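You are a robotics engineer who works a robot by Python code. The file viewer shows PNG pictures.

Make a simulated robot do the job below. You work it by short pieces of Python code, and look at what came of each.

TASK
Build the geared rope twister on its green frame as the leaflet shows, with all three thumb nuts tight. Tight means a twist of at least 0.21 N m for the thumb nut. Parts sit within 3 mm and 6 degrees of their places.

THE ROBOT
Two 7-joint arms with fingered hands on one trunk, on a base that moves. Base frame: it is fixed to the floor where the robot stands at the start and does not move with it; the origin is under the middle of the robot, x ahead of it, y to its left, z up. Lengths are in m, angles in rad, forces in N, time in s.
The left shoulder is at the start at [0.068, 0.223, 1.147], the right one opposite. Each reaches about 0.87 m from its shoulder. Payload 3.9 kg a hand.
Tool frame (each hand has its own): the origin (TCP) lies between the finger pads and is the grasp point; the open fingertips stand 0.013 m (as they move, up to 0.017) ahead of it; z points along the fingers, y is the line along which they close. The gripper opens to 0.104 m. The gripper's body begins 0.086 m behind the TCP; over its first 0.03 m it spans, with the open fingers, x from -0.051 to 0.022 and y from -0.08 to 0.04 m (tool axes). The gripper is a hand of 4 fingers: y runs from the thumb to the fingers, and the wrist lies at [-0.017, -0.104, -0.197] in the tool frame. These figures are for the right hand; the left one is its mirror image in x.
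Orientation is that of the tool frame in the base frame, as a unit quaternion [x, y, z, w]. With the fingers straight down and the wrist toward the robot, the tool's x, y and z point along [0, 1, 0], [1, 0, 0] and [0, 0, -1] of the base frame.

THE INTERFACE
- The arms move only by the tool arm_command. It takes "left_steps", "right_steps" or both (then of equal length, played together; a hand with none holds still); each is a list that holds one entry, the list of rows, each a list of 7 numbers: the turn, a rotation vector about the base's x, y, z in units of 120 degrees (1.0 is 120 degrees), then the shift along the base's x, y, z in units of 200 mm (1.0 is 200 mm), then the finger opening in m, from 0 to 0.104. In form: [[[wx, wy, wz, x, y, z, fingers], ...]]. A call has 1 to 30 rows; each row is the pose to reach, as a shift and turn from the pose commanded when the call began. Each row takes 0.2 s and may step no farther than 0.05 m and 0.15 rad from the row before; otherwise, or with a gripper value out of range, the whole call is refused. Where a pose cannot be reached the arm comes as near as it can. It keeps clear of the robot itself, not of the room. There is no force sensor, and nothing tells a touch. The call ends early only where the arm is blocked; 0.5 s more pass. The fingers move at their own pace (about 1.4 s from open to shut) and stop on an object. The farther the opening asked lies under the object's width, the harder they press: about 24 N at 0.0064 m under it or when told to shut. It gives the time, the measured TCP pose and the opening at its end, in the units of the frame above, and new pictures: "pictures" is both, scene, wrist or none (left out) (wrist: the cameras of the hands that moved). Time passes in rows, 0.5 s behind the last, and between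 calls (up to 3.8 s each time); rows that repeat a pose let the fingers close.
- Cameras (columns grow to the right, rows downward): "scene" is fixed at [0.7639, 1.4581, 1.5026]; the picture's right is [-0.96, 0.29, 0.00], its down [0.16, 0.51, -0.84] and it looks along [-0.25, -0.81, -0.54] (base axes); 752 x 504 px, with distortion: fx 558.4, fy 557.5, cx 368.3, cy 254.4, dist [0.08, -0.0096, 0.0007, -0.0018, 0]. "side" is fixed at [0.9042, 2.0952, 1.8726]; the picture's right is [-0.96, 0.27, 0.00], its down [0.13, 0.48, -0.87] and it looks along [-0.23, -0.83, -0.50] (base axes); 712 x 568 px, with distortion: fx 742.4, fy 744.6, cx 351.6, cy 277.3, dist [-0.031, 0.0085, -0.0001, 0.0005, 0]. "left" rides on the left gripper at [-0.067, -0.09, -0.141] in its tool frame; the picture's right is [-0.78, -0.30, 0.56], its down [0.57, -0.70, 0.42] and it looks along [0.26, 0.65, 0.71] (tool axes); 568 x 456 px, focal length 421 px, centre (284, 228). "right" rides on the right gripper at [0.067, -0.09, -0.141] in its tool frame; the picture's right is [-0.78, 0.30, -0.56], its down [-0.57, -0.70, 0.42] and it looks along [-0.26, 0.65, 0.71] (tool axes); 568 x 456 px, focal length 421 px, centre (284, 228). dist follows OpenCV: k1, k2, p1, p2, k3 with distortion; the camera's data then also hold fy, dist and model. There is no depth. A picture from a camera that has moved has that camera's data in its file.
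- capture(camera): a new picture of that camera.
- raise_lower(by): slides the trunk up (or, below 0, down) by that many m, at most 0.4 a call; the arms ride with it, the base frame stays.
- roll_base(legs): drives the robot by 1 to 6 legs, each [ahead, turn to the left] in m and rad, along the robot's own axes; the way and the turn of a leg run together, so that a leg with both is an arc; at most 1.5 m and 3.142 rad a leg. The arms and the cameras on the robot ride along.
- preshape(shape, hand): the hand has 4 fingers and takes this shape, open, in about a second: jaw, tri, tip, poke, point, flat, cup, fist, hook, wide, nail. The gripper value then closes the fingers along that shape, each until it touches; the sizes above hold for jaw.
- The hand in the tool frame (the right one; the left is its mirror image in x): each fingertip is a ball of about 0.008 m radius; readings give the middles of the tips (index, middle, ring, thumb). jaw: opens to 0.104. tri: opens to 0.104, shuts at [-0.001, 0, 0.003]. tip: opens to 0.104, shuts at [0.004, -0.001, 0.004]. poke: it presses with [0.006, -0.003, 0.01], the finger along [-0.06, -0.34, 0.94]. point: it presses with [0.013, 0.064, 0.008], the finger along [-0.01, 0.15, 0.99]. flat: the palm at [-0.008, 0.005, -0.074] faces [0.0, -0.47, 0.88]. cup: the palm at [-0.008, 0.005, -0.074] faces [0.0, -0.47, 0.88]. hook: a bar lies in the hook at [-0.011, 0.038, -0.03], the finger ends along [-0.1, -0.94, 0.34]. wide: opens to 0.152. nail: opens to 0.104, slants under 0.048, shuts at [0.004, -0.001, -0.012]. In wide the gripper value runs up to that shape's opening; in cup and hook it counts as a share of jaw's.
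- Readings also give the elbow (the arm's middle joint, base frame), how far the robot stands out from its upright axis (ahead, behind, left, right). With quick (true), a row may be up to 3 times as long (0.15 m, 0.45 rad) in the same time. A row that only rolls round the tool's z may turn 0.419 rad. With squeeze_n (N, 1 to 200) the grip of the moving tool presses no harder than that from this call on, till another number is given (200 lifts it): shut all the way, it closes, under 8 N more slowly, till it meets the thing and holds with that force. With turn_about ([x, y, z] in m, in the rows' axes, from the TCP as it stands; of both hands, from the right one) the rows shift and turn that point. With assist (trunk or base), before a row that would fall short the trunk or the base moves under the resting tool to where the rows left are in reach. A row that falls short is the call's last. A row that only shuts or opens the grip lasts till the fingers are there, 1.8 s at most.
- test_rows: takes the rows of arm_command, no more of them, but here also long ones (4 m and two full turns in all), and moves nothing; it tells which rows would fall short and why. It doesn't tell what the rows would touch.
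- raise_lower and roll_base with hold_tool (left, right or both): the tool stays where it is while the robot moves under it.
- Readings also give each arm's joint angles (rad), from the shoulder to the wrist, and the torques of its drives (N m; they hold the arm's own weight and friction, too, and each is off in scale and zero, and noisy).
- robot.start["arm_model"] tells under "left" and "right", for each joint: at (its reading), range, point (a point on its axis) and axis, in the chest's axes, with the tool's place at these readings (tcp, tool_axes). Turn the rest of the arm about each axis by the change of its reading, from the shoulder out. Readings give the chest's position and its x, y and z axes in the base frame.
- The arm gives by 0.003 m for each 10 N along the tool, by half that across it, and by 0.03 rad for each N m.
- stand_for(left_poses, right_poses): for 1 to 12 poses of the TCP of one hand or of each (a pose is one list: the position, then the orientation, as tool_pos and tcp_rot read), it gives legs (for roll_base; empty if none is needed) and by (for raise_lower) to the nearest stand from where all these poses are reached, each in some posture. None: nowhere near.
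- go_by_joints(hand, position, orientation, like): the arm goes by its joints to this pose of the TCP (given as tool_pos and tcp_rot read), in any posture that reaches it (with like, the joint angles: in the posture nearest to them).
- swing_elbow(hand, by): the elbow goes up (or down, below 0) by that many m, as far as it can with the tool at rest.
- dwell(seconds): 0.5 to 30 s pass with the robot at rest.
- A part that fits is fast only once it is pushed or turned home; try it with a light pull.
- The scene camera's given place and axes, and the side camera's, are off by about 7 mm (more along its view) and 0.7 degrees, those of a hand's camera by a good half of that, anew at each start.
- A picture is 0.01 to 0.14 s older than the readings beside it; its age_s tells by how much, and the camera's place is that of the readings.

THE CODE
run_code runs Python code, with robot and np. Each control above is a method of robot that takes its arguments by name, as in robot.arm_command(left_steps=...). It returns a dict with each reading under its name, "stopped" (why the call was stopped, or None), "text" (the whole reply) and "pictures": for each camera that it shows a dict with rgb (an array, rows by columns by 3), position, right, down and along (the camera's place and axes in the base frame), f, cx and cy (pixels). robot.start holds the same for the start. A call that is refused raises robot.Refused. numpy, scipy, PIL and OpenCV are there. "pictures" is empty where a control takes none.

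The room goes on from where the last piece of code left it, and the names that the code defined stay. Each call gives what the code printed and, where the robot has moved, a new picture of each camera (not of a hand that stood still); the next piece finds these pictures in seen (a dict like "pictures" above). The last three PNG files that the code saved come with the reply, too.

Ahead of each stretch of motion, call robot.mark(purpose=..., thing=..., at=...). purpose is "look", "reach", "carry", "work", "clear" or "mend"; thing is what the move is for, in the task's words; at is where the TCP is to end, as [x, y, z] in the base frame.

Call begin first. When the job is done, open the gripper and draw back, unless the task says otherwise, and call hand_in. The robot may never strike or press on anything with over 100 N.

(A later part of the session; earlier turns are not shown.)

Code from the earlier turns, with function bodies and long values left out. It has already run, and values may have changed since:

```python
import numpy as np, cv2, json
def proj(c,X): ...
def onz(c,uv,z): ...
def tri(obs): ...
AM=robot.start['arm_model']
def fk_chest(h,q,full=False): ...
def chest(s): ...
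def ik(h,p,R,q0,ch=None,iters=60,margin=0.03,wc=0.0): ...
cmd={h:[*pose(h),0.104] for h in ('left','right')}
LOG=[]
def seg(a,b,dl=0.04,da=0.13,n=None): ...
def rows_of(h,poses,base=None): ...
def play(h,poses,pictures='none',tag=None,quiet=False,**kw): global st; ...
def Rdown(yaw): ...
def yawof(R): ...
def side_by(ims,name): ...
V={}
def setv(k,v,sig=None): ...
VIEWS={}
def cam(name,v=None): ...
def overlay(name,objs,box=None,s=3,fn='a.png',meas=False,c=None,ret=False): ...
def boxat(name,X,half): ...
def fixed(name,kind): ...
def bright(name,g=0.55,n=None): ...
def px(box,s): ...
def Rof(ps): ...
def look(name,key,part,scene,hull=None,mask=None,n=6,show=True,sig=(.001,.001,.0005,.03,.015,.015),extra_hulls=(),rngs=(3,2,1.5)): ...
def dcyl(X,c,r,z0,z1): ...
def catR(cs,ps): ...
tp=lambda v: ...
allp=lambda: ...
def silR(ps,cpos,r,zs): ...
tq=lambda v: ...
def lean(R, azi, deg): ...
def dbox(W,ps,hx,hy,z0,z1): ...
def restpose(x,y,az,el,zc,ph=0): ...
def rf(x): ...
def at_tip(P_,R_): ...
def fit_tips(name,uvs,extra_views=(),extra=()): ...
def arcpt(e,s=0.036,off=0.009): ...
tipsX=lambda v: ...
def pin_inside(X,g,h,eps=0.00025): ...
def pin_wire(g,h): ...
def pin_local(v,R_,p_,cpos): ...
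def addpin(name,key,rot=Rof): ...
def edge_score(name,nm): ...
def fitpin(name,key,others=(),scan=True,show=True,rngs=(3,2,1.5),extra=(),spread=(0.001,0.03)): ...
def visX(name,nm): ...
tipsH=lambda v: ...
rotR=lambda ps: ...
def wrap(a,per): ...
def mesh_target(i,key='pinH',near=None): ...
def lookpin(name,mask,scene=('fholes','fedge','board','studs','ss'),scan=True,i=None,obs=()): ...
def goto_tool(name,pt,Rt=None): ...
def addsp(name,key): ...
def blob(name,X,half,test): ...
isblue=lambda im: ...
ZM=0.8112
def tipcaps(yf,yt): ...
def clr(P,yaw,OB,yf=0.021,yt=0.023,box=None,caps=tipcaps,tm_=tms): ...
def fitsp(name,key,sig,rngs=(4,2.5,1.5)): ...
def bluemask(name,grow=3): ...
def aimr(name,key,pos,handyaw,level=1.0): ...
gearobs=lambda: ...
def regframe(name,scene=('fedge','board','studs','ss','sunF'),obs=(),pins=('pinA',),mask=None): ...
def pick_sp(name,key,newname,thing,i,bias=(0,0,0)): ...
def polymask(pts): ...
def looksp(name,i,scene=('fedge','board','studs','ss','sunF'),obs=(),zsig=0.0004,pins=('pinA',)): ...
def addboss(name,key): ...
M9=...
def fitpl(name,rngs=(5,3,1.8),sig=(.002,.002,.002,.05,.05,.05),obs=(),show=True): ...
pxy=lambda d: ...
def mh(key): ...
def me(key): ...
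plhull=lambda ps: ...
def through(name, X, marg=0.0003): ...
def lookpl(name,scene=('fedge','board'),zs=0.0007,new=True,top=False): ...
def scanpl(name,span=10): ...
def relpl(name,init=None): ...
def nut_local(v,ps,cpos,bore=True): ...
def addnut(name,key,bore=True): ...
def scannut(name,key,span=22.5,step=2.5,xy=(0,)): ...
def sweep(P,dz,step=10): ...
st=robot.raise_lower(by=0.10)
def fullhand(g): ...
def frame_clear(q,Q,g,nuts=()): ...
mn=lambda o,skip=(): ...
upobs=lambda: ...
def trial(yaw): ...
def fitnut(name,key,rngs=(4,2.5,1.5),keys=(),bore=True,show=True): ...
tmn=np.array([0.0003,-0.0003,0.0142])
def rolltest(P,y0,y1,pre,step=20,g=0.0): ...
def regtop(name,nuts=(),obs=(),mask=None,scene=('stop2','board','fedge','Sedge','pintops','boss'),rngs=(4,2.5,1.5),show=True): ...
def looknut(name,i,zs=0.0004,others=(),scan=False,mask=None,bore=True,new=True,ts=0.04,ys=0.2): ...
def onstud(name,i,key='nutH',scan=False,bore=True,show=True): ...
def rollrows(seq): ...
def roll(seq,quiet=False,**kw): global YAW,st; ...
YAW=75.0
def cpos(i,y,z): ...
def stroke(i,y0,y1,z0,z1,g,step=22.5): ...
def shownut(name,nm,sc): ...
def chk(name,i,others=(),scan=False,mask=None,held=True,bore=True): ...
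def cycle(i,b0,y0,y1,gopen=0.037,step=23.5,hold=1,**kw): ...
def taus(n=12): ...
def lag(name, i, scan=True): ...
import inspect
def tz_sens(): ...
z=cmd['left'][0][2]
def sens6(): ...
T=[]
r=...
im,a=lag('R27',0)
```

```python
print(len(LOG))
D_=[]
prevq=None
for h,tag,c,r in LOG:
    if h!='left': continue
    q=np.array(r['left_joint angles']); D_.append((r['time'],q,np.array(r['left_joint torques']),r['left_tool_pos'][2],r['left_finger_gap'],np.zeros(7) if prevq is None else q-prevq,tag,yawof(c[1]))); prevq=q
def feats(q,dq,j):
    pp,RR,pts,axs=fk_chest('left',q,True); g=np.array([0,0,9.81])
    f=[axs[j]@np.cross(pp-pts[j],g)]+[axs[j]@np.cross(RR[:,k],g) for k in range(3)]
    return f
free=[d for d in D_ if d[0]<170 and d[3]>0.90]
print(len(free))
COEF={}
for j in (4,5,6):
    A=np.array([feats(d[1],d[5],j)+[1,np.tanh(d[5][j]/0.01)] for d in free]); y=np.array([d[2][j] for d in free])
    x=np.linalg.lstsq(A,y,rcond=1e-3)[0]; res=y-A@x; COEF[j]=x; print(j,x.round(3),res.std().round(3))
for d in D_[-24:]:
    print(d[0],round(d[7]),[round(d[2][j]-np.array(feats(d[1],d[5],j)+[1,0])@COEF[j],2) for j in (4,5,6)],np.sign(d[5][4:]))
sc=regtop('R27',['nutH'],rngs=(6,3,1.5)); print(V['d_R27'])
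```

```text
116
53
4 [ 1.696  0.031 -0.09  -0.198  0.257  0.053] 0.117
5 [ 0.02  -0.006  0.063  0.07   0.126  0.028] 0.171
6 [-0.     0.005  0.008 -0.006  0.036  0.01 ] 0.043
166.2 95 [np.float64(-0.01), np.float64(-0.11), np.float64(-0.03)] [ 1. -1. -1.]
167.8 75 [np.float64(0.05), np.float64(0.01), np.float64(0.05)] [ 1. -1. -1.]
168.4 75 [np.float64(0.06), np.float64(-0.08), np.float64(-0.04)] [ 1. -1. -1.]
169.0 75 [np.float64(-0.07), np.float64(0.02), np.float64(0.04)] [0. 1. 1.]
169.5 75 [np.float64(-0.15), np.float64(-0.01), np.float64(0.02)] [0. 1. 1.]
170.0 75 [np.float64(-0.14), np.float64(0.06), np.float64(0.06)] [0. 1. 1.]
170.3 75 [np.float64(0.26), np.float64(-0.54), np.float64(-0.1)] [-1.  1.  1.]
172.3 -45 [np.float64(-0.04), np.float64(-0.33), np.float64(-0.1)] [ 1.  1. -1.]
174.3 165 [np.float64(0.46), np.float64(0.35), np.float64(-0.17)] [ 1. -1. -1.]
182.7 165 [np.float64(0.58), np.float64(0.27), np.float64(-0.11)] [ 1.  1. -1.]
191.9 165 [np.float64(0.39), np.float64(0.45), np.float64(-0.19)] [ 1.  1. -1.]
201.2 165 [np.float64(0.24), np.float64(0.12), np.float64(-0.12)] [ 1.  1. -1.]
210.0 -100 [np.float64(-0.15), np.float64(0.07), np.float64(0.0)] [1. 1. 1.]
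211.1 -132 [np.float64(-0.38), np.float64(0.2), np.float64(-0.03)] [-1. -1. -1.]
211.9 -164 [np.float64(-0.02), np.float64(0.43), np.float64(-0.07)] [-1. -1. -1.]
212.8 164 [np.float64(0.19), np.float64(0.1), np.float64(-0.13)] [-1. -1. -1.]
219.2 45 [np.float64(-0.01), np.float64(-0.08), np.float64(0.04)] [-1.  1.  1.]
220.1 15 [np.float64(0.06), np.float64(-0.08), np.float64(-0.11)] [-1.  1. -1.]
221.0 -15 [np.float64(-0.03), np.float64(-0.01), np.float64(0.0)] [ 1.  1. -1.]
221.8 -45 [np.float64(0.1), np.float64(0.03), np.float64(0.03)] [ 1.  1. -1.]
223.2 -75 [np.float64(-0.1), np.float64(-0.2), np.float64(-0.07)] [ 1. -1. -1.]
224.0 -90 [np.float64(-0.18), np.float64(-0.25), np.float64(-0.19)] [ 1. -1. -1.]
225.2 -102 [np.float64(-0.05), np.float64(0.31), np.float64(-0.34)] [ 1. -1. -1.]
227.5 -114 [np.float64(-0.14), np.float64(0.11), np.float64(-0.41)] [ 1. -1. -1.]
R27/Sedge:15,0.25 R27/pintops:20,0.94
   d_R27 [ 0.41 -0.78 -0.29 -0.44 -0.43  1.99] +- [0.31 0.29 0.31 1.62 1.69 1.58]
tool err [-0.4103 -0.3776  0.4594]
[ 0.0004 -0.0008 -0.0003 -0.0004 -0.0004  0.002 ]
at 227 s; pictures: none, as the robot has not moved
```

```python
for h,tag,c,r in LOG:
    if r['time']>140 and r['time']<176: print(r['time'],tag,c[0].round(4),round(yawof(c[1]),1),'tilt',c[1][:,2].round(2),c[2],np.round(r['left_joint angles'],2),np.round(r['chest position'][2],3),r['left_elbow'])
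print({k:V[k] for k in V if k.startswith('nut')})
print(AM['left']['range'])
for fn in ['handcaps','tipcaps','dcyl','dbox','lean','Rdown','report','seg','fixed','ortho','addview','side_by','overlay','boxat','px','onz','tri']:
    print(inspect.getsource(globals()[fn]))
```

```text
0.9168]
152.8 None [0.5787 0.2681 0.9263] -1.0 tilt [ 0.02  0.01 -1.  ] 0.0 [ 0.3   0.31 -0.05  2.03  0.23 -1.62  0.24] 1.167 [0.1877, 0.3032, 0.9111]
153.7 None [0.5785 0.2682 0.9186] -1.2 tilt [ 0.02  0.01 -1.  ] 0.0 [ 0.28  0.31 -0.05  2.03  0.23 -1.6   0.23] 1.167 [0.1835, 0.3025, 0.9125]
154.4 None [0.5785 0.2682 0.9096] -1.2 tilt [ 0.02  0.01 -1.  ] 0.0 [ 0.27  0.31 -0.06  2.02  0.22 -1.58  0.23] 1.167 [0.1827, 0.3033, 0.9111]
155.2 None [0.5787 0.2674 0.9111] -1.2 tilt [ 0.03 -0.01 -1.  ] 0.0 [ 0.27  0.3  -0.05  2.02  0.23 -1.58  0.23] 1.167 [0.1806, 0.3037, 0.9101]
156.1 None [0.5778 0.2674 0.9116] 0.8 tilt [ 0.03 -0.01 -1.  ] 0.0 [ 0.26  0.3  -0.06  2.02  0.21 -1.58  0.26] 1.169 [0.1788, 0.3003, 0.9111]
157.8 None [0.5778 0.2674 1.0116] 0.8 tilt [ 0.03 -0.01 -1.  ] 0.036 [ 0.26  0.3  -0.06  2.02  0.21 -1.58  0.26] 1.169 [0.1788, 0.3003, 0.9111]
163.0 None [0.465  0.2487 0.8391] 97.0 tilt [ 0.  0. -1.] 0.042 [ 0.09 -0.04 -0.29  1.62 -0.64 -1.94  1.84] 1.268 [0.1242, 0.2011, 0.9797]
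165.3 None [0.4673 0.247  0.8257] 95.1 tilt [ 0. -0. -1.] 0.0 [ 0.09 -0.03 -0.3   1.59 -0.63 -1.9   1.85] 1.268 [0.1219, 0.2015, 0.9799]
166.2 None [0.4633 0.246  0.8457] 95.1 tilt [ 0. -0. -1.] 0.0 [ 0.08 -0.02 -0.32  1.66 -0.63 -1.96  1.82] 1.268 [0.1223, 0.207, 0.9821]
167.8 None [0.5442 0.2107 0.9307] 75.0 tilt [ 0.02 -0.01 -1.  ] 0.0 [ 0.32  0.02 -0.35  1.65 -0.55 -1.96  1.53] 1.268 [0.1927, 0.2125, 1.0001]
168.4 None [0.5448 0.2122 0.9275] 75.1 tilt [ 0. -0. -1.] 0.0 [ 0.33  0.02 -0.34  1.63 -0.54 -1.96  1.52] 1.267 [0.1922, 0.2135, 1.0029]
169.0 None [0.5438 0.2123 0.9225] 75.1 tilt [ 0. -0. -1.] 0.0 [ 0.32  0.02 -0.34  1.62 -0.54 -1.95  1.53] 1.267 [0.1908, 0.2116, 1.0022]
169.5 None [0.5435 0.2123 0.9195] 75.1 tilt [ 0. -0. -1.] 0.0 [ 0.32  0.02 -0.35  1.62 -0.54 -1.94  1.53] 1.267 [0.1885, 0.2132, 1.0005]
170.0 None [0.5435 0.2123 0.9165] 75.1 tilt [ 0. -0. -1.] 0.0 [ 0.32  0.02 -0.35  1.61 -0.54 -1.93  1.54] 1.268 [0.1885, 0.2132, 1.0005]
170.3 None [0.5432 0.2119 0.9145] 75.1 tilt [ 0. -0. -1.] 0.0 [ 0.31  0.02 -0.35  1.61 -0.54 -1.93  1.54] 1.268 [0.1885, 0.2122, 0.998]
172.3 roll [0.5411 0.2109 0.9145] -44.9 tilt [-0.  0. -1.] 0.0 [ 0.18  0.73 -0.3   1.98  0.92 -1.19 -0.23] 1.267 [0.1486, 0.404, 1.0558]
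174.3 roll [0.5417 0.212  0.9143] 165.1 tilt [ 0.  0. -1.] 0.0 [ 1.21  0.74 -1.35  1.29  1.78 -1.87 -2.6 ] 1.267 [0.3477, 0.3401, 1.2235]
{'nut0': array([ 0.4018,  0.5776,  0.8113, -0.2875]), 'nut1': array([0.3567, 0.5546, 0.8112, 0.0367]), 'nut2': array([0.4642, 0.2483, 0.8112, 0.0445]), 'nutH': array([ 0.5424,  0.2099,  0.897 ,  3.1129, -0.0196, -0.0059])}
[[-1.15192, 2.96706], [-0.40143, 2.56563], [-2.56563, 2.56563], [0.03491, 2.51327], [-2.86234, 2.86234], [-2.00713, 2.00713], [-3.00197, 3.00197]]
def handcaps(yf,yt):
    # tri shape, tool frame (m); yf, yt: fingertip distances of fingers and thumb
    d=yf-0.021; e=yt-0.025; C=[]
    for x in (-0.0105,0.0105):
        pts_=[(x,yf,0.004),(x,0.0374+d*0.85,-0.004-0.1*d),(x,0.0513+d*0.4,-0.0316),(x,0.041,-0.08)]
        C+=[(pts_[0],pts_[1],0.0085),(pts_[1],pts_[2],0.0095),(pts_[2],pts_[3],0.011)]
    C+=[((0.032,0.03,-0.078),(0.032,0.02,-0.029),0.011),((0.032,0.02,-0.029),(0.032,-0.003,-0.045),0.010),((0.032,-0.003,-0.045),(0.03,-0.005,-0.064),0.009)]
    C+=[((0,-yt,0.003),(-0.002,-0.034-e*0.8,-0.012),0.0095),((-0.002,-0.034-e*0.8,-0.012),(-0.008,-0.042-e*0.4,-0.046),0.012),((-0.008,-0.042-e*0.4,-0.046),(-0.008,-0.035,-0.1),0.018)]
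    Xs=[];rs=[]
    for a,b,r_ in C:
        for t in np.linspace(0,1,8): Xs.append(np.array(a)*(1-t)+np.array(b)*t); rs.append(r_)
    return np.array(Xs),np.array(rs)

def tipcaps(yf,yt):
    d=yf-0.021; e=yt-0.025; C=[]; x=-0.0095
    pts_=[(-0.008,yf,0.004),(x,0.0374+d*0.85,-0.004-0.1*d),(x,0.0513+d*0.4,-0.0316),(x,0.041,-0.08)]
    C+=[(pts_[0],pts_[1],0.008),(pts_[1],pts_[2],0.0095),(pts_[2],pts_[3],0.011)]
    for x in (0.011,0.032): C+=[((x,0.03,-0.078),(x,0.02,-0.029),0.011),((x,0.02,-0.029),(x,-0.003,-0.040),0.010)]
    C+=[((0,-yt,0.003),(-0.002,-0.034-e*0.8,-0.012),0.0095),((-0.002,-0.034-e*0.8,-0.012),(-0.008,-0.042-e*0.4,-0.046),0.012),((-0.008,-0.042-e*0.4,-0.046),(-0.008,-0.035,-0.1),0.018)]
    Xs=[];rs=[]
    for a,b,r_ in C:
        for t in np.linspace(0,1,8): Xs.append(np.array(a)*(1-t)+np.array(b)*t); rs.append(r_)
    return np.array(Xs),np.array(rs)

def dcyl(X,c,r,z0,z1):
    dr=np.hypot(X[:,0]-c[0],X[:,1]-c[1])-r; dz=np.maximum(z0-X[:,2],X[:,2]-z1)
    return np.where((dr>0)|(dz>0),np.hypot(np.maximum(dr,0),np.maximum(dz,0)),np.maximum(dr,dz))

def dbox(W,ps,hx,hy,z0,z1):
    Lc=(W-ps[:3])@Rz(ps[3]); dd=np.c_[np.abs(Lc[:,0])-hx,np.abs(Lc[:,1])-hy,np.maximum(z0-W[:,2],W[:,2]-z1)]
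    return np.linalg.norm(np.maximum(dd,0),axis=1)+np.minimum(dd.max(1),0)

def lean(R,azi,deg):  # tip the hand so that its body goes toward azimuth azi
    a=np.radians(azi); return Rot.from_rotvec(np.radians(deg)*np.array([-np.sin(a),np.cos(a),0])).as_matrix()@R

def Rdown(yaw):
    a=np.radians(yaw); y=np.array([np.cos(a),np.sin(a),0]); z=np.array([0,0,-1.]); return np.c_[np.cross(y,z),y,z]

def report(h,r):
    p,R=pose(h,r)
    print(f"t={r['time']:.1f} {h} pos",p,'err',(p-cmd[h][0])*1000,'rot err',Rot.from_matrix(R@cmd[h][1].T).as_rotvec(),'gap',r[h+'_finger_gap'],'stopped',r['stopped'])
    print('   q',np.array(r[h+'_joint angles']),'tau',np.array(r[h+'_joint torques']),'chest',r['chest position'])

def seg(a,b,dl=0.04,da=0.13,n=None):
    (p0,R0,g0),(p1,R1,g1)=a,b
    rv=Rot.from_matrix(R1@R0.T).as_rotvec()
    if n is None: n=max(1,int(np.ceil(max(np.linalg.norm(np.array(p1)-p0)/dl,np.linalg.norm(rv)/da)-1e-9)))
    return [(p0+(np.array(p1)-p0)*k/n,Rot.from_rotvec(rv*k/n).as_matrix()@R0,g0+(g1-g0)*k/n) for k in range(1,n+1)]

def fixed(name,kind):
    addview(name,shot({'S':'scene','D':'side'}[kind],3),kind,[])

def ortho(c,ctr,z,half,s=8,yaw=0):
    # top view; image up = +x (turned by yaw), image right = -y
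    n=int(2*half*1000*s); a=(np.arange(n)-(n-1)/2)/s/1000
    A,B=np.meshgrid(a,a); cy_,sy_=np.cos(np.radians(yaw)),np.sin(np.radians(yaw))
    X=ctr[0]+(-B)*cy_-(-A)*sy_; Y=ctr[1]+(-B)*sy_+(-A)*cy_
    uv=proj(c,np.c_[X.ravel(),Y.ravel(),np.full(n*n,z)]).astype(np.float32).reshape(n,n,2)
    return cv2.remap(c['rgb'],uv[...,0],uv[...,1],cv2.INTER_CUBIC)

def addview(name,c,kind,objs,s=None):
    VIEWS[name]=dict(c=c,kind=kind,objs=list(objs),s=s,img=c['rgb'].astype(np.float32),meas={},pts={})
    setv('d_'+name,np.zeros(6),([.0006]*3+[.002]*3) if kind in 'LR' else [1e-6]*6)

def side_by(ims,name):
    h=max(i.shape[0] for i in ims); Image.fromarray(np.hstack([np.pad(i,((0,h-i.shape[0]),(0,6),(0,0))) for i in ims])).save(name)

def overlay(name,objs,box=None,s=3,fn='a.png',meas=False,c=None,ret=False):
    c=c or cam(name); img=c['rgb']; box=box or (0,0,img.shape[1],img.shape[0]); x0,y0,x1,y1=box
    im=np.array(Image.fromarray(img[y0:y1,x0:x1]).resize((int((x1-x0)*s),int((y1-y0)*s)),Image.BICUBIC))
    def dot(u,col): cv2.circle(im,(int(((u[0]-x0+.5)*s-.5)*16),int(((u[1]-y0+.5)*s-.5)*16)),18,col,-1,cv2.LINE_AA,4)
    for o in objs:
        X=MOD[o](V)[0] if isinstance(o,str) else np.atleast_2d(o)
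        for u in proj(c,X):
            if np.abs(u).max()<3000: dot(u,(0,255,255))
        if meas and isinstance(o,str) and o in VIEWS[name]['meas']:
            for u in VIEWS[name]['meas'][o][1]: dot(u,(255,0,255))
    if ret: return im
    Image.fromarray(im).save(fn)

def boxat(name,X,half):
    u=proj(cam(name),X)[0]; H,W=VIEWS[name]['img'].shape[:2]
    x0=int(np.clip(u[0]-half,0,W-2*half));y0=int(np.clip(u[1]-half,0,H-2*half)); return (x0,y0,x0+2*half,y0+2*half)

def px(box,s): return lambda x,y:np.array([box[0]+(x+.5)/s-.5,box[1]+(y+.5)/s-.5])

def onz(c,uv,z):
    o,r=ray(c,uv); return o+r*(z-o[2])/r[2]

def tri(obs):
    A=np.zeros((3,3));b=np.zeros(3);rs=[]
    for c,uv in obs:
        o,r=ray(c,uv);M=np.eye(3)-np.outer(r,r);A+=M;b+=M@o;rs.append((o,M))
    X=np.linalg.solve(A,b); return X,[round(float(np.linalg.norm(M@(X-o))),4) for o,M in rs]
at 227 s; pictures: none, as the robot has not moved
```

```python
fixed('S23','S'); fixed('D23','D')
C=np.array([0.385,0.52,0.825])
vis=[]
for n in VIEWS:
    try:
        c=cam(n); u=proj(c,C)[0]; H,W=VIEWS[n]['img'].shape[:2]
        d=(C-np.array(c['position']))@np.array(c['along'])
        if d>0 and 0<u[0]<W and 0<u[1]<H and VIEWS[n]['kind'] in 'LR': vis.append((n,u.round(),round(d,3),np.round(c['position'],3)))
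    except Exception as e: pass
for v in vis: print(v)
ims=[overlay(n,[],boxat(n,C,50),6,ret=True) for n in ('S23','D23')]
side_by(ims,'a.png')
```

```text
('L0', array([422., 383.]), np.float64(0.418), array([0.261, 0.427, 1.265]))
('LO', array([174., 212.]), np.float64(0.454), array([0.61 , 0.191, 1.074]))
('P4', array([164.,  93.]), np.float64(0.38), array([0.543, 0.171, 0.983]))
('P5', array([164., 102.]), np.float64(0.389), array([0.538, 0.164, 0.991]))
('P6', array([107., 260.]), np.float64(0.481), array([0.583, 0.107, 1.077]))
('P7', array([108., 262.]), np.float64(0.48), array([0.586, 0.108, 1.073]))
('P8', array([104., 259.]), np.float64(0.476), array([0.586, 0.108, 1.067]))
('P9', array([102., 258.]), np.float64(0.474), array([0.586, 0.108, 1.064]))
('Q1', array([100., 257.]), np.float64(0.472), array([0.586, 0.108, 1.062]))
('Q2', array([100., 257.]), np.float64(0.472), array([0.586, 0.108, 1.062]))
('R1', array([ 36., 430.]), np.float64(0.399), array([0.529, 0.099, 1.056]))
at 227 s; pictures: a.png
```

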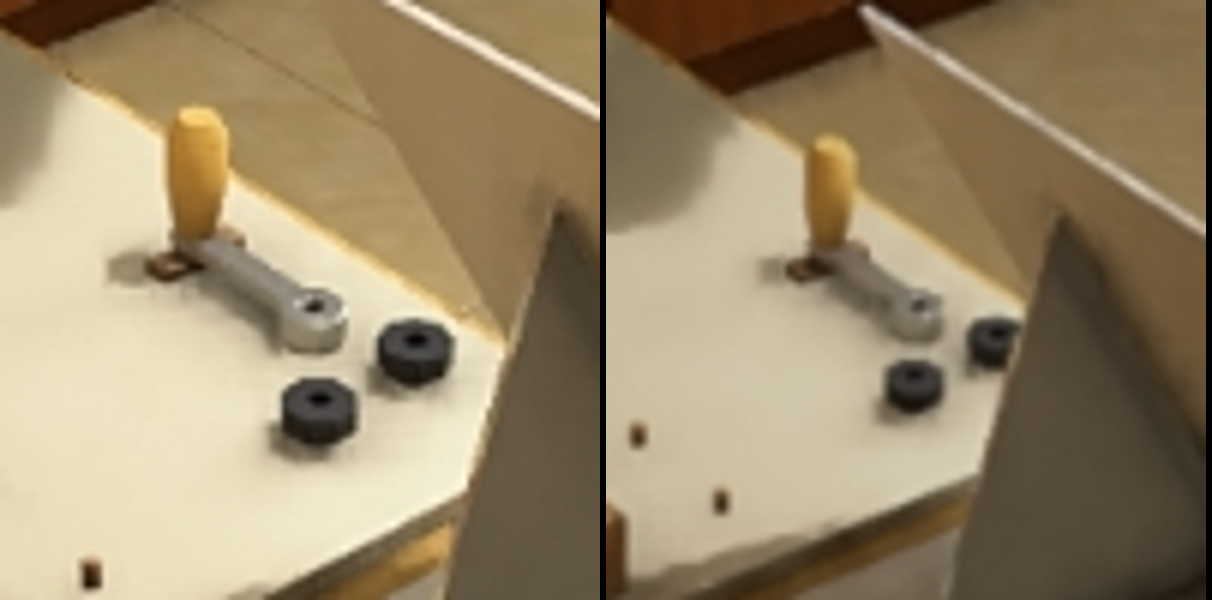

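```python
C=np.array([0.39,0.51,0.835])
BX={n:boxat(n,C,75) for n in ('L0','P4','LO','P6')}
print(BX)
side_by([overlay(n,[],BX[n],5,ret=True) for n in ('L0','P4')],'a.png')
side_by([overlay(n,[],BX[n],5,ret=True) for n in ('LO','P6')],'b.png')
```

```text
{'L0': (350, 296, 500, 446), 'P4': (84, 13, 234, 163), 'LO': (95, 137, 245, 287), 'P6': (29, 183, 179, 333)}
at 227 s; pictures: a.png, b.png
```

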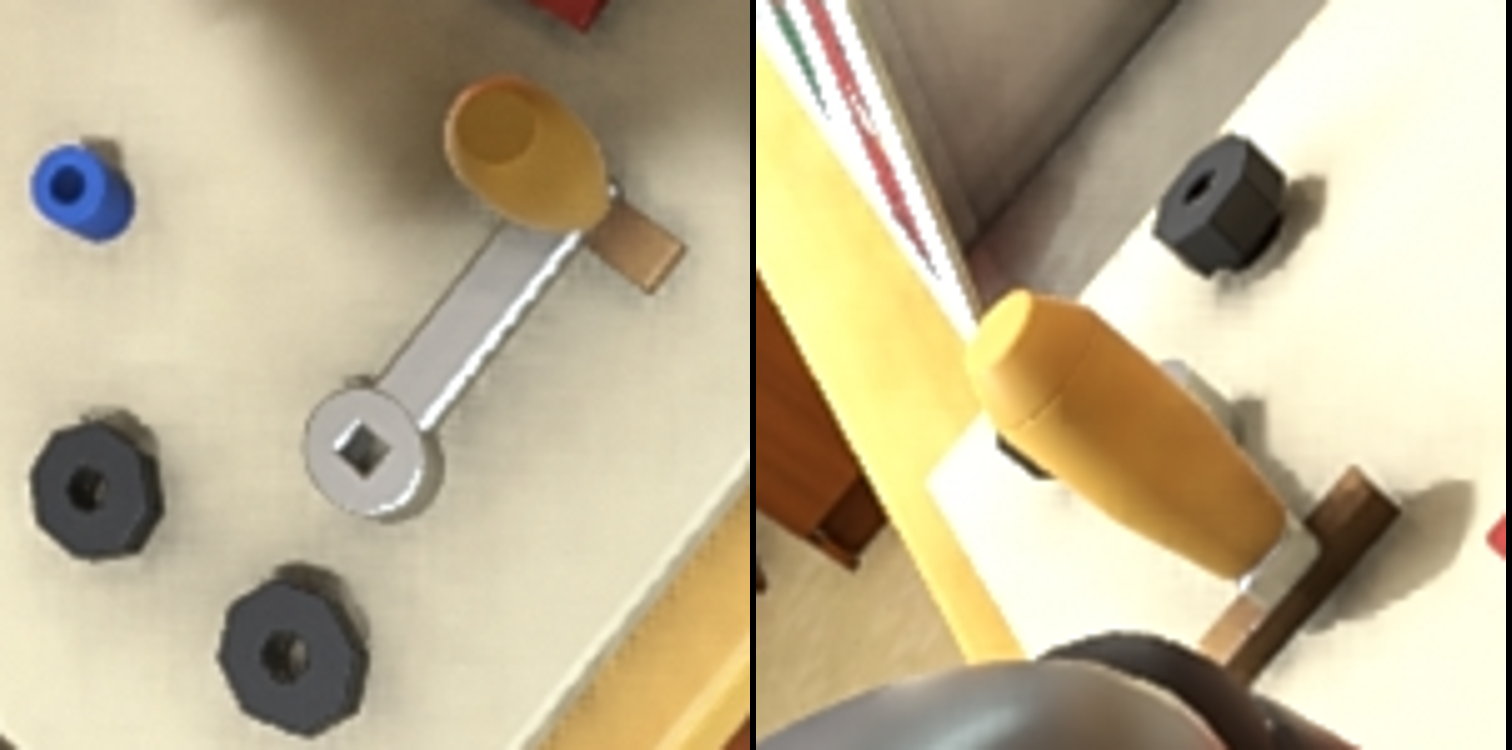

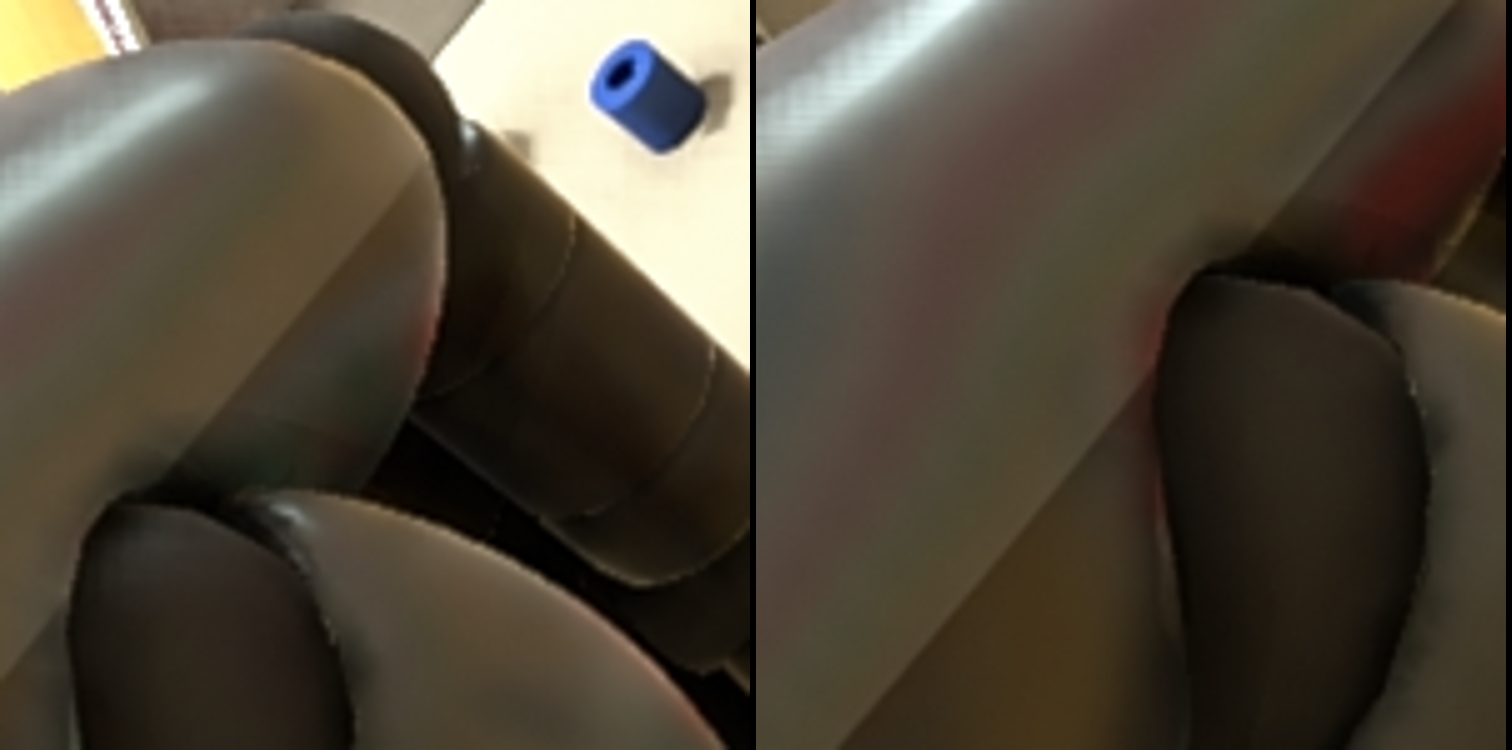

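```python
pL=px(BX['L0'],5); pP=px(BX['P4'],5); C0=np.array([0.385,0.52,0.825]); pS=px(boxat('S23',C0,50),6); pD=px(boxat('D23',C0,50),6)
print('hub',tri([(cam('L0'),pL(363,450)),(cam('S23'),pS(315,306)),(cam('D23'),pD(919-606,306))]))
print('knob top',tri([(cam('L0'),pL(495,125)),(cam('S23'),pS(196,113)),(cam('D23'),pD(832-606,143)),(cam('P4'),pP(1003-756,332))]))
for z_ in (ZM+0.012,ZM+0.014,ZM+0.016):
    print(z_,onz(cam('L0'),pL(363,450),z_), 'hub dia',np.linalg.norm(onz(cam('L0'),pL(304,450),z_)-onz(cam('L0'),pL(426,452),z_)),
     'sq',[np.round(onz(cam('L0'),pL(*u),z_)[:2]*1000,1) for u in ((333,448),(364,420),(392,455),(361,481))])
z_=ZM+0.012
print('arm',[np.round(onz(cam('L0'),pL(*u),z_)[:2]*1000,1) for u in ((374,386),(505,222),(418,422),(572,236))])
z_=ZM+0.004
print('block',[np.round(onz(cam('L0'),pL(*u),z_)[:2]*1000,1) for u in ((686,246),(650,293),(622,198),(588,243))],[np.round(onz(cam('P4'),pP(u[0]-756,u[1]),z_)[:2]*1000,1) for u in ((1352,465),(1372,488),(1222,662))])
```

```text
hub (array([0.3818, 0.522 , 0.8247]), [0.001, 0.0008, 0.0007])
knob top (array([0.405 , 0.4603, 0.8751]), [0.0009, 0.0007, 0.0008, 0.001])
0.8232 [0.3831 0.5219 0.8232] hub dia 0.024246561289765968 sq [array([386.2, 527.1]), array([387.9, 518.8]), array([379.7, 517.3]), array([378.3, 525.3])]
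0.8252 [0.3826 0.5215 0.8252] hub dia 0.024136687044677377 sq [array([385.6, 526.7]), array([387.3, 518.4]), array([379.2, 516.9]), array([377.8, 524.8])]
0.8272 [0.382  0.5211 0.8272] hub dia 0.024026812799588838 sq [array([385. , 526.2]), array([386.8, 518. ]), array([378.6, 516.5]), array([377.2, 524.4])]
arm [array([392.6, 513.7]), array([407.4, 474.3]), array([382.7, 509.6]), array([398.7, 464.8])]
block [array([389.1, 448.4]), array([384.8, 459.1]), array([402.7, 453.3]), array([398.5, 463.7])] [array([418.8, 476.8]), array([422.1, 467.1]), array([387. , 453.5])]
at 227 s; pictures: none, as the robot has not moved
```

```python
HUB=np.array([0.3823,0.5217,ZM]); KN=np.array([0.405,0.4603,ZM]); CY=np.arctan2(*(KN-HUB)[[1,0]]); print(np.degrees(CY),np.linalg.norm(KN-HUB))
SA=np.array([0.32,0.63,0.805]); SB=np.array([0.468,0.687,1.07]); e1=(SB-SA)/np.linalg.norm(SB-SA); e2=np.array([-e1[1],e1[0],0]); e2/=np.linalg.norm(e2); e3=np.cross(e1,e2)
def dstand(W):
    Lc=np.c_[(W-SA)@e1,(W-SA)@e2,(W-SA)@e3]; L1=np.linalg.norm(SB-SA)
    dd=np.c_[np.maximum(-Lc[:,0],Lc[:,0]-L1),-Lc[:,1],np.abs(Lc[:,2])-0.003]
    return np.linalg.norm(np.maximum(dd,0),axis=1)+np.minimum(dd.max(1),0)
def area_clear(q,Q,g,nuts=('nut0','nut1'),crank=True):
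    X,rs=fullhand(g); W=q+X@Q.T; o={'stand':dstand(W)}
    if crank:
        o['hub']=dcyl(W,HUB,0.012,ZM,ZM+0.014); o['knob']=dcyl(W,KN,0.011,ZM,0.876); o['arm']=dbox(W,np.r_[(HUB+KN)/2,CY],0.04,0.007,ZM,ZM+0.012)
    for k in nuts: o[k]=dcyl(W,V[k],0.0137,ZM,ZM+0.015)
    for j,pg in enumerate([(0.5445,0.519),(0.5245,0.575),(0.5035,0.632)]): o[f'peg{j}']=dcyl(W,pg,0.004,ZM,ZM+0.015)
    return {k:round(float((v-rs).min()*1000),1) for k,v in o.items()}
qlow=np.array([0.32,0.3,-0.2,1.8,0,-1.6,0.5]); ch=chest(st)
for k,oth,yaws in (('nut0',('nut1',),(-61.5,-16.5,28.5,73.5,118.5)),('nut1',(),(-43,2,47,92,137))):
    for y in yaws:
        R=Rdown(y); p=V[k][:3]-R@tmn; q,e=ik('left',p,R,qlow,ch)
        print(k,y,area_clear(p,R,0.042,oth),q.round(2),round(e,4))
print(tmn)
```

```text
-69.71030191731748 0.06546182093403766
nut0 -61.5 {'stand': 1.7, 'hub': 12.4, 'knob': 43.4, 'arm': 16.5, 'nut1': 28.0, 'peg0': 98.2, 'peg1': 75.0, 'peg2': 75.7} [ 0.02  0.9   0.27  1.13  1.49 -1.52 -1.61] 0.0
nut0 -16.5 {'stand': 26.0, 'hub': 37.5, 'knob': 79.5, 'arm': 40.7, 'nut1': 10.0, 'peg0': 88.7, 'peg1': 59.5, 'peg2': 66.3} [-0.28  0.74  0.4   1.56  1.23 -1.08 -0.78] 0.0
nut0 28.5 {'stand': 24.0, 'hub': 16.7, 'knob': 67.8, 'arm': 21.8, 'nut1': -5.5, 'peg0': 106.0, 'peg1': 63.7, 'peg2': 54.2} [-0.32  0.48  0.36  1.76  0.43 -0.97  0.22] 0.0
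nut0 73.5 {'stand': 21.5, 'hub': 3.4, 'knob': 44.1, 'arm': 6.2, 'nut1': 14.0, 'peg0': 132.9, 'peg1': 94.9, 'peg2': 66.2} [-0.15  0.32  0.31  1.68 -0.2  -1.28  1.05] 0.0
nut0 118.5 {'stand': 14.7, 'hub': 23.5, 'knob': 57.2, 'arm': 26.7, 'nut1': 20.2, 'peg0': 103.6, 'peg1': 87.9, 'peg2': 96.3} [ 0.14  0.25  0.39  1.39 -0.47 -1.68  1.64] 0.0
nut1 -43 {'stand': 43.3, 'hub': -9.9, 'knob': 29.4, 'arm': -7.7, 'peg0': 129.3, 'peg1': 119.5, 'peg2': 117.8} [-0.33  0.8   0.42  1.54  1.46 -1.31 -1.25] 0.0
nut1 2 {'stand': 45.6, 'hub': 2.9, 'knob': 63.2, 'arm': 5.3, 'peg0': 123.9, 'peg1': 102.9, 'peg2': 102.4} [-0.5   0.59  0.41  1.84  0.93 -0.94 -0.34] 0.0
nut1 47 {'stand': 36.9, 'hub': 25.9, 'knob': 62.6, 'arm': 28.2, 'peg0': 146.1, 'peg1': 112.1, 'peg2': 100.3} [-0.42  0.34  0.32  1.91  0.1  -1.05  0.61] 0.0
nut1 92 {'stand': 19.3, 'hub': 2.2, 'knob': 34.5, 'arm': 5.7, 'peg0': 157.4, 'peg1': 145.8, 'peg2': 127.8} [-0.19  0.21  0.3   1.76 -0.36 -1.46  1.31] 0.0
nut1 137 {'stand': 30.6, 'hub': -9.7, 'knob': 42.0, 'arm': -5.0, 'peg0': 129.4, 'peg1': 122.7, 'peg2': 133.7} [ 0.13  0.16  0.46  1.45 -0.53 -1.85  1.85] 0.0
[ 0.0003 -0.0003  0.0142]
at 227 s; pictures: none, as the robot has not moved
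```

```python
def fk_w(q,ch=None):
    cp,cR=ch or chest(st); pp,RR,pts,axs=fk_chest('left',q,True); return cp+cR@pp,cR@RR,cp+pts@cR.T
def jpath(qa,qb,g,nuts=(0,),n=14,loose=('nut0','nut1')):
    for t in np.linspace(0,1,n):
        q=qa+(qb-qa)*t; p,R,pts=fk_w(q)
        print(round(t,2),p.round(3),'yaw',round(yawof(R)),'tilt',round(np.degrees(np.arccos(-R[2,2]))),mn(frame_clear(p,R,g,nuts)),mn(area_clear(p,R,g,loose)),'elbow',pts[3].round(2))
qn=np.array(st['left_joint angles']); pA=cmd['left'][0]+[0,0,0.06]
qa,e=ik('left',pA,Rdown(-114),qn); print(qa,e)
Rg=Rdown(-16.5); pg=V['nut0'][:3]-Rg@tmn
pB=pg+[0.012,-0.035,0.10]
qb,e=ik('left',pB,Rg,np.array([-0.1,0.7,0.2,1.6,1.2,-1.1,-0.7])); print(qb,e)
jpath(qa,qb,0.042)
for t in np.linspace(0,1,6):
    p=pB+(pg+[0,0,0.03]-pB)*t; print(p.round(3),area_clear(p,Rg,0.042,('nut1',)))
```

```text
[ 1.2992  1.1538 -1.445   1.5253  2.3138 -1.2337 -1.5738] 2.344674970882827e-08
[-0.3619  0.8133  0.4784  1.8589  1.2173 -1.2007 -0.5154] 5.53758908488851e-06
code172:6: RuntimeWarning: invalid value encountered in arccos
  print(round(t,2),p.round(3),'yaw',round(yawof(R)),'tilt',round(np.degrees(np.arccos(-R[2,2]))),mn(frame_clear(p,R,g,nuts)),mn(area_clear(p,R,g,loose)),'elbow',pts[3].round(2))
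Traceback (most recent call last):
  File "code172", line 12, in <module>
    jpath(qa,qb,0.042)
    ~~~~~^^^^^^^^^^^^^
  File "code172", line 6, in jpath
    print(round(t,2),p.round(3),'yaw',round(yawof(R)),'tilt',round(np.degrees(np.arccos(-R[2,2]))),mn(frame_clear(p,R,g,nuts)),mn(area_clear(p,R,g,loose)),'elbow',pts[3].round(2))
                                                             ~~~~~^^^^^^^^^^^^^^^^^^^^^^^^^^^^^^^^
ValueError: cannot convert float NaN to integer
at 227 s; pictures: none, as the robot has not moved
```

```python
def jpath(qa,qb,g,nuts=(0,),n=14,loose=('nut0','nut1')):
    for t in np.linspace(0,1,n):
        q=qa+(qb-qa)*t; p,R,pts=fk_w(q)
        print(round(t,2),p.round(3),'yaw',round(yawof(R)),'tilt',round(np.degrees(np.arccos(min(1,-R[2,2])))),mn(frame_clear(p,R,g,nuts)),mn(area_clear(p,R,g,loose)),'elbow',pts[3].round(2))
jpath(qa,qb,0.042)
for t in np.linspace(0,1,6):
    p=pB+(pg+[0,0,0.03]-pB)*t; print(p.round(3),area_clear(p,Rg,0.042,('nut1',)))
for g in (0.02,0.037,0.042): print(frame_clear(cmd['left'][0],cmd['left'][1],g))
```

```text
0.0 [0.541 0.212 0.971] yaw -114 tilt 0 (41.2, 'shaft') (259.3, 'knob') elbow [0.29 0.42 1.29]
0.08 [0.537 0.194 0.96 ] yaw -112 tilt 1 (33.9, 's0') (254.3, 'knob') elbow [0.29 0.43 1.27]
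0.15 [0.535 0.181 0.952] yaw -109 tilt 3 (24.8, 's0') (249.5, 'knob') elbow [0.28 0.43 1.24]
0.23 [0.534 0.173 0.946] yaw -105 tilt 5 (18.2, 's0') (244.3, 'knob') elbow [0.27 0.43 1.22]
0.31 [0.535 0.173 0.942] yaw -100 tilt 6 (13.5, 's0') (237.3, 'knob') elbow [0.26 0.44 1.19]
0.38 [0.537 0.18  0.939] yaw -94 tilt 7 (9.8, 's0') (227.9, 'knob') elbow [0.24 0.44 1.17]
0.46 [0.539 0.197 0.937] yaw -87 tilt 9 (6.7, 's0') (215.6, 'knob') elbow [0.22 0.44 1.15]
0.54 [0.541 0.222 0.933] yaw -79 tilt 9 (13.8, 's0') (200.5, 'knob') elbow [0.2  0.45 1.13]
0.62 [0.539 0.257 0.93 ] yaw -70 tilt 9 (9.2, 'p1') (183.7, 'knob') elbow [0.17 0.45 1.11]
0.69 [0.531 0.302 0.925] yaw -60 tilt 9 (4.2, 'shaft') (148.3, 'knob') elbow [0.14 0.45 1.1 ]
0.77 [0.517 0.354 0.921] yaw -50 tilt 8 (10.2, 's2') (103.9, 'knob') elbow [0.11 0.45 1.09]
0.85 [0.493 0.413 0.918] yaw -39 tilt 6 (54.6, 'plate') (59.6, 'knob') elbow [0.07 0.45 1.09]
0.92 [0.459 0.477 0.919] yaw -28 tilt 3 (124.3, 'plate') (39.5, 'knob') elbow [0.04 0.44 1.09]
1.0 [0.414 0.542 0.925] yaw -16 tilt 0 (203.6, 'frame') (67.6, 'knob') elbow [0.   0.44 1.09]
[0.414 0.542 0.925] {'stand': 80.5, 'hub': 89.3, 'knob': 67.6, 'arm': 91.8, 'nut1': 87.8, 'peg0': 124.0, 'peg1': 116.0, 'peg2': 130.9}
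[0.412 0.549 0.911] {'stand': 71.9, 'hub': 77.2, 'knob': 64.9, 'arm': 80.1, 'nut1': 73.6, 'peg0': 116.3, 'peg1': 104.1, 'peg2': 118.4}
[0.409 0.556 0.897] {'stand': 63.8, 'hub': 66.6, 'knob': 65.4, 'arm': 69.8, 'nut1': 59.7, 'peg0': 110.2, 'peg1': 93.3, 'peg2': 106.7}
[0.407 0.563 0.883] {'stand': 56.3, 'hub': 57.9, 'knob': 69.3, 'arm': 61.6, 'nut1': 46.3, 'peg0': 105.4, 'peg1': 83.9, 'peg2': 94.8}
[0.404 0.57  0.869] {'stand': 46.9, 'hub': 51.0, 'knob': 75.0, 'arm': 55.2, 'nut1': 34.1, 'peg0': 102.1, 'peg1': 76.3, 'peg2': 83.6}
[0.402 0.577 0.855] {'stand': 36.4, 'hub': 44.5, 'knob': 80.6, 'arm': 48.2, 'nut1': 24.4, 'peg0': 100.9, 'peg1': 71.2, 'peg2': 74.0}
{'frame': 26.2, 'plate': 2.2, 'boss': 16.8, 'shaft': 19.4, 's0': 7.2, 'p0': 31.3, 's1': 76.1, 'p1': 27.6, 's2': 59.3, 'p2': 69.1}
{'frame': 26.2, 'plate': 2.2, 'boss': 11.3, 'shaft': 14.3, 's0': 15.2, 'p0': 29.6, 's1': 73.1, 'p1': 24.2, 's2': 56.4, 'p2': 62.8}
{'frame': 26.2, 'plate': 2.2, 'boss': 9.8, 'shaft': 12.7, 's0': 17.5, 'p0': 29.4, 's1': 72.3, 'p1': 23.3, 's2': 54.7, 'p2': 61.0}
at 227 s; pictures: none, as the robot has not moved
```

```python
def selfmotion(q,p,R,sg,n=40,step=0.06):
    out=[]; q=q.copy(); prev=None
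    for k in range(n):
        pp,RR,pts,axs=fk_chest('left',q,True); J=np.vstack([np.cross(axs,pp-pts).T,axs.T]); nv=np.linalg.svd(J)[2][-1]
        if prev is None:
            dz=fk_chest('left',q+1e-3*nv,True)[2][3][2]-pts[3][2]; nv=nv*np.sign(dz)*sg
        elif nv@prev<0: nv=-nv
        prev=nv; q,e=ik('left',p,R,q+step*nv); out.append((q.copy(),e,fk_w(q)[2][3]))
    return out
sm=selfmotion(qa,pA,Rdown(-114),-1)
for q,e,el in sm[::4]: print(q.round(2),round(e,4),el.round(3))
def simrows(q,poses):
    out=[]
    for p,R,g in poses:
        q,e=ik('left',p,R,q); out.append((q.copy(),e))
    return out
poses=seg((pA,Rdown(-114),0.042),(pB,Rg,0.042))
for q0_ in (qa,sm[12][0],sm[24][0]):
    print()
    for q,e in simrows(q0_,poses)[::3]: print(q.round(2),round(e,4),fk_w(q)[2][3].round(2))
```

```text
[ 1.27  1.15 -1.4   1.53  2.29 -1.25 -1.56] 0.0 [0.293 0.425 1.288]
[ 1.15  1.14 -1.24  1.54  2.19 -1.3  -1.51] 0.0 [0.287 0.43  1.266]
[ 1.03  1.11 -1.07  1.55  2.09 -1.37 -1.47] 0.0 [0.281 0.432 1.243]
[ 0.92  1.07 -0.91  1.55  2.   -1.44 -1.43] 0.0 [0.276 0.431 1.218]
[ 0.82  1.   -0.75  1.56  1.89 -1.52 -1.39] 0.0 [0.271 0.426 1.191]
[ 0.74  0.92 -0.6   1.56  1.78 -1.61 -1.37] 0.0 [0.266 0.417 1.164]
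[ 0.67  0.82 -0.46  1.56  1.67 -1.71 -1.35] 0.0 [0.263 0.402 1.137]
[ 0.62  0.71 -0.33  1.55  1.55 -1.82 -1.35] 0.0 [0.261 0.382 1.112]
[ 0.59  0.59 -0.21  1.55  1.42 -1.92 -1.36] 0.0 [0.26  0.358 1.09 ]
[ 0.58  0.52 -0.15  1.54  1.35 -1.98 -1.37] 0.0 [0.26  0.343 1.081]

[ 1.27  1.25 -1.46  1.59  2.32 -1.16 -1.52] 0.0 [0.27 0.44 1.3 ]
[ 1.2   1.51 -1.5   1.75  2.36 -0.94 -1.38] 0.0 [0.21 0.48 1.32]
[ 1.13  1.72 -1.55  1.83  2.4  -0.74 -1.27] 0.0 [0.16 0.5  1.34]
[ 1.07  1.87 -1.6   1.86  2.46 -0.56 -1.15] 0.0 [0.11 0.5  1.35]
[ 1.01  1.96 -1.66  1.84  2.51 -0.38 -1.01] 0.0 [0.09 0.5  1.36]

[ 0.86  1.16 -0.88  1.62  2.01 -1.36 -1.37] 0.0 [0.25 0.45 1.22]
[ 0.66  1.43 -0.82  1.77  2.09 -1.1  -1.23] 0.0 [0.19 0.49 1.25]
[ 0.47  1.67 -0.79  1.84  2.22 -0.83 -1.14] 0.0 [0.13 0.51 1.3 ]
[ 0.32  1.85 -0.82  1.86  2.41 -0.58 -1.09] 0.0 [0.1  0.5  1.34]
[ 0.24  1.96 -0.89  1.82  2.62 -0.38 -1.06] 0.0 [0.09 0.5  1.37]

[ 0.58  0.88 -0.41  1.62  1.67 -1.65 -1.29] 0.0 [0.24 0.42 1.13]
[ 0.29  1.05 -0.21  1.77  1.68 -1.47 -1.11] 0.0 [0.17 0.46 1.14]
[-0.01  1.14  0.    1.85  1.67 -1.27 -0.94] 0.0 [0.1  0.49 1.15]
[-0.29  1.16  0.21  1.88  1.6  -1.1  -0.75] 0.0 [0.04 0.49 1.16]
[-0.49  1.11  0.35  1.87  1.48 -0.97 -0.53] 0.0 [-0.    0.48  1.16]
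at 227 s; pictures: none, as the robot has not moved
```

```python
V['nutN']=V['nutH'].copy()
p0_=cmd['left'][0].copy(); R0_=cmd['left'][1]
robot.mark(purpose='clear',thing='first thumb nut',at=[float(x) for x in pA])
play('left',[(p0_,R0_,0.037),(p0_+[0,0,0.015],R0_,0.040),(p0_+[0,0,0.04],R0_,0.042),(pA,R0_,0.042)],squeeze_n=12)
ph=pg+[0,0,0.016]
robot.mark(purpose='reach',thing='second thumb nut',at=[float(x) for x in pg])
r=robot.swing_elbow(hand='left',by=-0.17); st=r; print(r['stopped'],r['left_elbow'],r['left_joint angles'],r['left_tool_pos'],r['chest position'])
def bez(P,n):
    P=np.array(P,float); t=np.linspace(0,1,400)[:,None]
    from math import comb
    k=len(P)-1; C=sum(comb(k,i)*t**i*(1-t)**(k-i)*P[i] for i in range(k+1)); s=np.r_[0,np.cumsum(np.linalg.norm(np.diff(C,axis=0),axis=1))]; 
    u=np.arange(1,n+1)/n; u=0.55*u+0.45*(u*u*(3-2*u))
    return [np.array([np.interp(x*s[-1],s,C[:,j]) for j in range(3)]) for x in u]
n=14; P=bez([pA,pA+[-0.05,0.13,0.01],ph+[0.01,-0.04,0.12],ph],n)
poses=[(P[k],Rdown(-114+(97.5)*min(1,(k+1)/12.5)),0.042) for k in range(n)]
for p,R,g in poses: print(p.round(3),round(yawof(R)),mn(frame_clear(p,R,g,(0,))),mn(area_clear(p,R,g,('nut1',))))
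print(robot.test_rows(left_steps=rows_of('left',poses))['text'])
```

```text
t=229.7 left pos [0.5399 0.2125 0.9707] err [-1.3339  0.8596 -0.665 ] rot err [-0.003  0.001 -0.002] gap 0.041 stopped None
   q [ 1.299  1.157 -1.44   1.531  2.313 -1.236 -1.567] tau [16.51  4.75  9.73 -0.73  0.17 -0.07  0.  ] chest [0.0, -0.0009, 1.2711]
None [0.2642, 0.3982, 1.1264] [0.653, 0.791, -0.417, 1.559, 1.641, -1.749, -1.342] [0.5411, 0.2129, 0.9711] [-0.0005, -0.0001, 1.2668]
[0.534 0.23  0.973] -106 (42.1, 'shaft') (238.3, 'knob')
[0.525 0.254 0.973] -98 (48.1, 's0') (213.7, 'knob')
[0.514 0.281 0.974] -91 (55.9, 's0') (186.6, 'knob')
[0.502 0.312 0.973] -83 (57.0, 'p1') (158.0, 'knob')
[0.489 0.345 0.97 ] -75 (61.1, 'plate') (128.2, 'knob')
[0.476 0.379 0.965] -67 (69.4, 'plate') (100.2, 'knob')
[0.462 0.414 0.959] -59 (83.7, 'plate') (77.2, 'knob')
[0.449 0.449 0.949] -52 (107.5, 'plate') (62.5, 'knob')
[0.436 0.482 0.936] -44 (135.6, 'plate') (56.6, 'knob')
[0.425 0.511 0.921] -36 (161.4, 'plate') (44.4, 'knob')
[0.415 0.537 0.902] -28 (185.2, 'frame') (46.7, 'knob')
[0.408 0.556 0.881] -20 (204.3, 'frame') (43.5, 'nut1')
[0.404 0.57  0.86 ] -16 (217.8, 'frame') (25.0, 'nut1')
[0.402 0.577 0.841] -16 (225.0, 'frame') (15.2, 'nut1')
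every row is in reach
left fingertips at the last pose, as now bent (base frame): [[0.426, 0.56, 0.838], [0.433, 0.579, 0.838], [0.403, 0.608, 0.896], [0.373, 0.585, 0.838]]
at 231 s; pictures: scene, left, side
```

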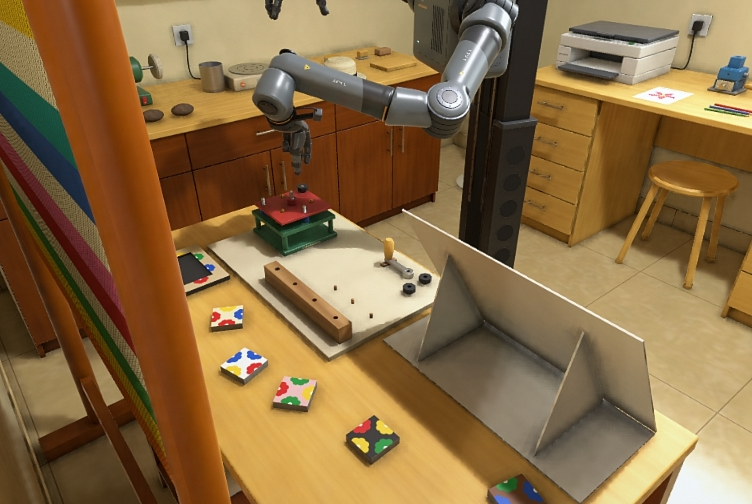

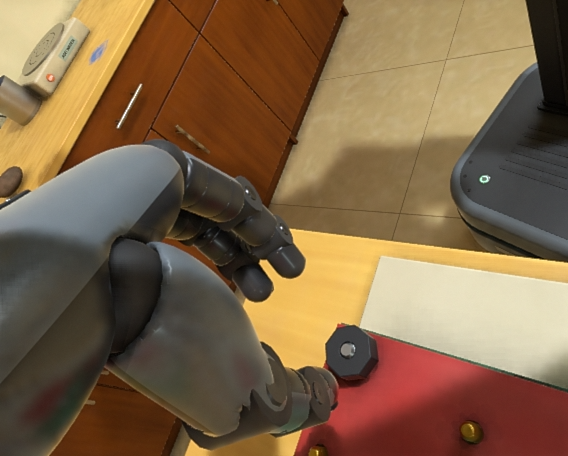

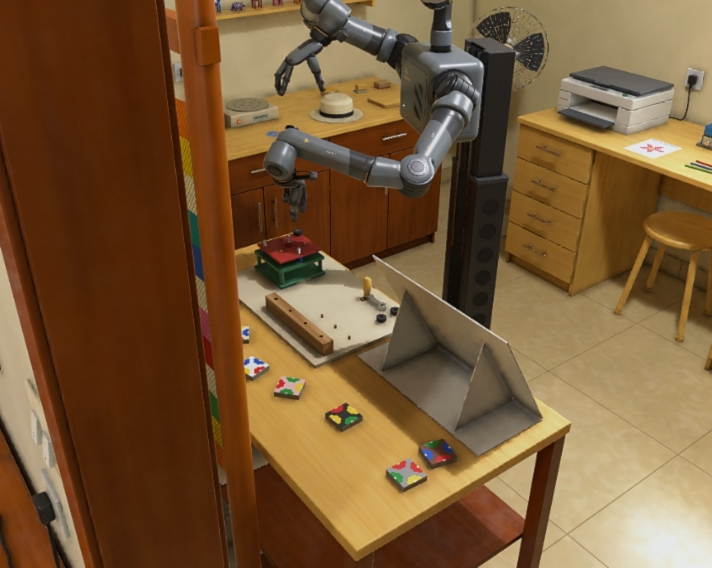

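```python
look('T1',None,None,[],None,M9); sc=regtop('T1',['nutN'],mask=M9,rngs=(6,3,1.5))
nm=onstud('T1',0,key='nutN'); a=overlay('T1',[visX('T1',nm)],boxat('T1',V['nutN'][:3]+[0,0,0.005],45),6,ret=True,c=bright('T1',0.5))
play('left',poses)
look('T2',None,None,[],None,M9)
for k in ('nut0','nut1'): setv(k+'h',np.r_[V[k][:4],0,0],[.003,.003,.0005,.2,.003,.003])
nm=addnut('T2','nut0h'); nm1=addnut('T2','nut1h')
b=overlay('T2',[visX('T2',nm),visX('T2',nm1)],(200,200,480,456),2.2,ret=True,c=bright('T2',0.7)); side_by([a,b],'a.png')
```

```text
T1 tool [542.7009 211.4513 970.16  ] err [ 1.467  -0.1891 -1.2051] rot [-0.005   0.0013  0.001 ]
T1/Sedge:15,0.33 T1/pintops:16,0.79
   d_T1 [ 0.43  0.19  0.55  0.48 -0.52  0.32] +- [0.38 0.36 0.42 1.55 1.62 1.6 ]
tool err [ 1.3621 -0.1347 -2.0014]
T1/UnutN_T1:78,0.23
   nutN [ 541.6   211.07  897.36 3140.11   -7.21   -0.4 ] +- [ 0.13  0.21  0.42 10.5   7.25  7.89]
in hand [-0.6037  0.6705 72.0107]
nut yaw 179.9152503563466 to hand -21.260997903475584
T1 base [ 0.35  0.22 24.78] tilt [-0.4 -0. ]
t=234.7 left pos [0.4025 0.5787 0.8421] err [0.538  1.4747 0.6419] rot err [-0.0004 -0.0028  0.0014] gap 0.041 stopped None
   q [-0.372  0.894  0.333  1.616  1.358 -0.977 -0.702] tau [ 3.65 10.91  9.1   4.59 -0.35  0.62  0.03] chest [-0.0007, 0.0004, 1.2668]
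T2 tool [403.5089 578.8375 841.3969] err [ 1.5469  1.6123 -0.0612] rot [ 0.0004 -0.0079  0.0028]
at 235 s; pictures: scene, left, side, a.png
```

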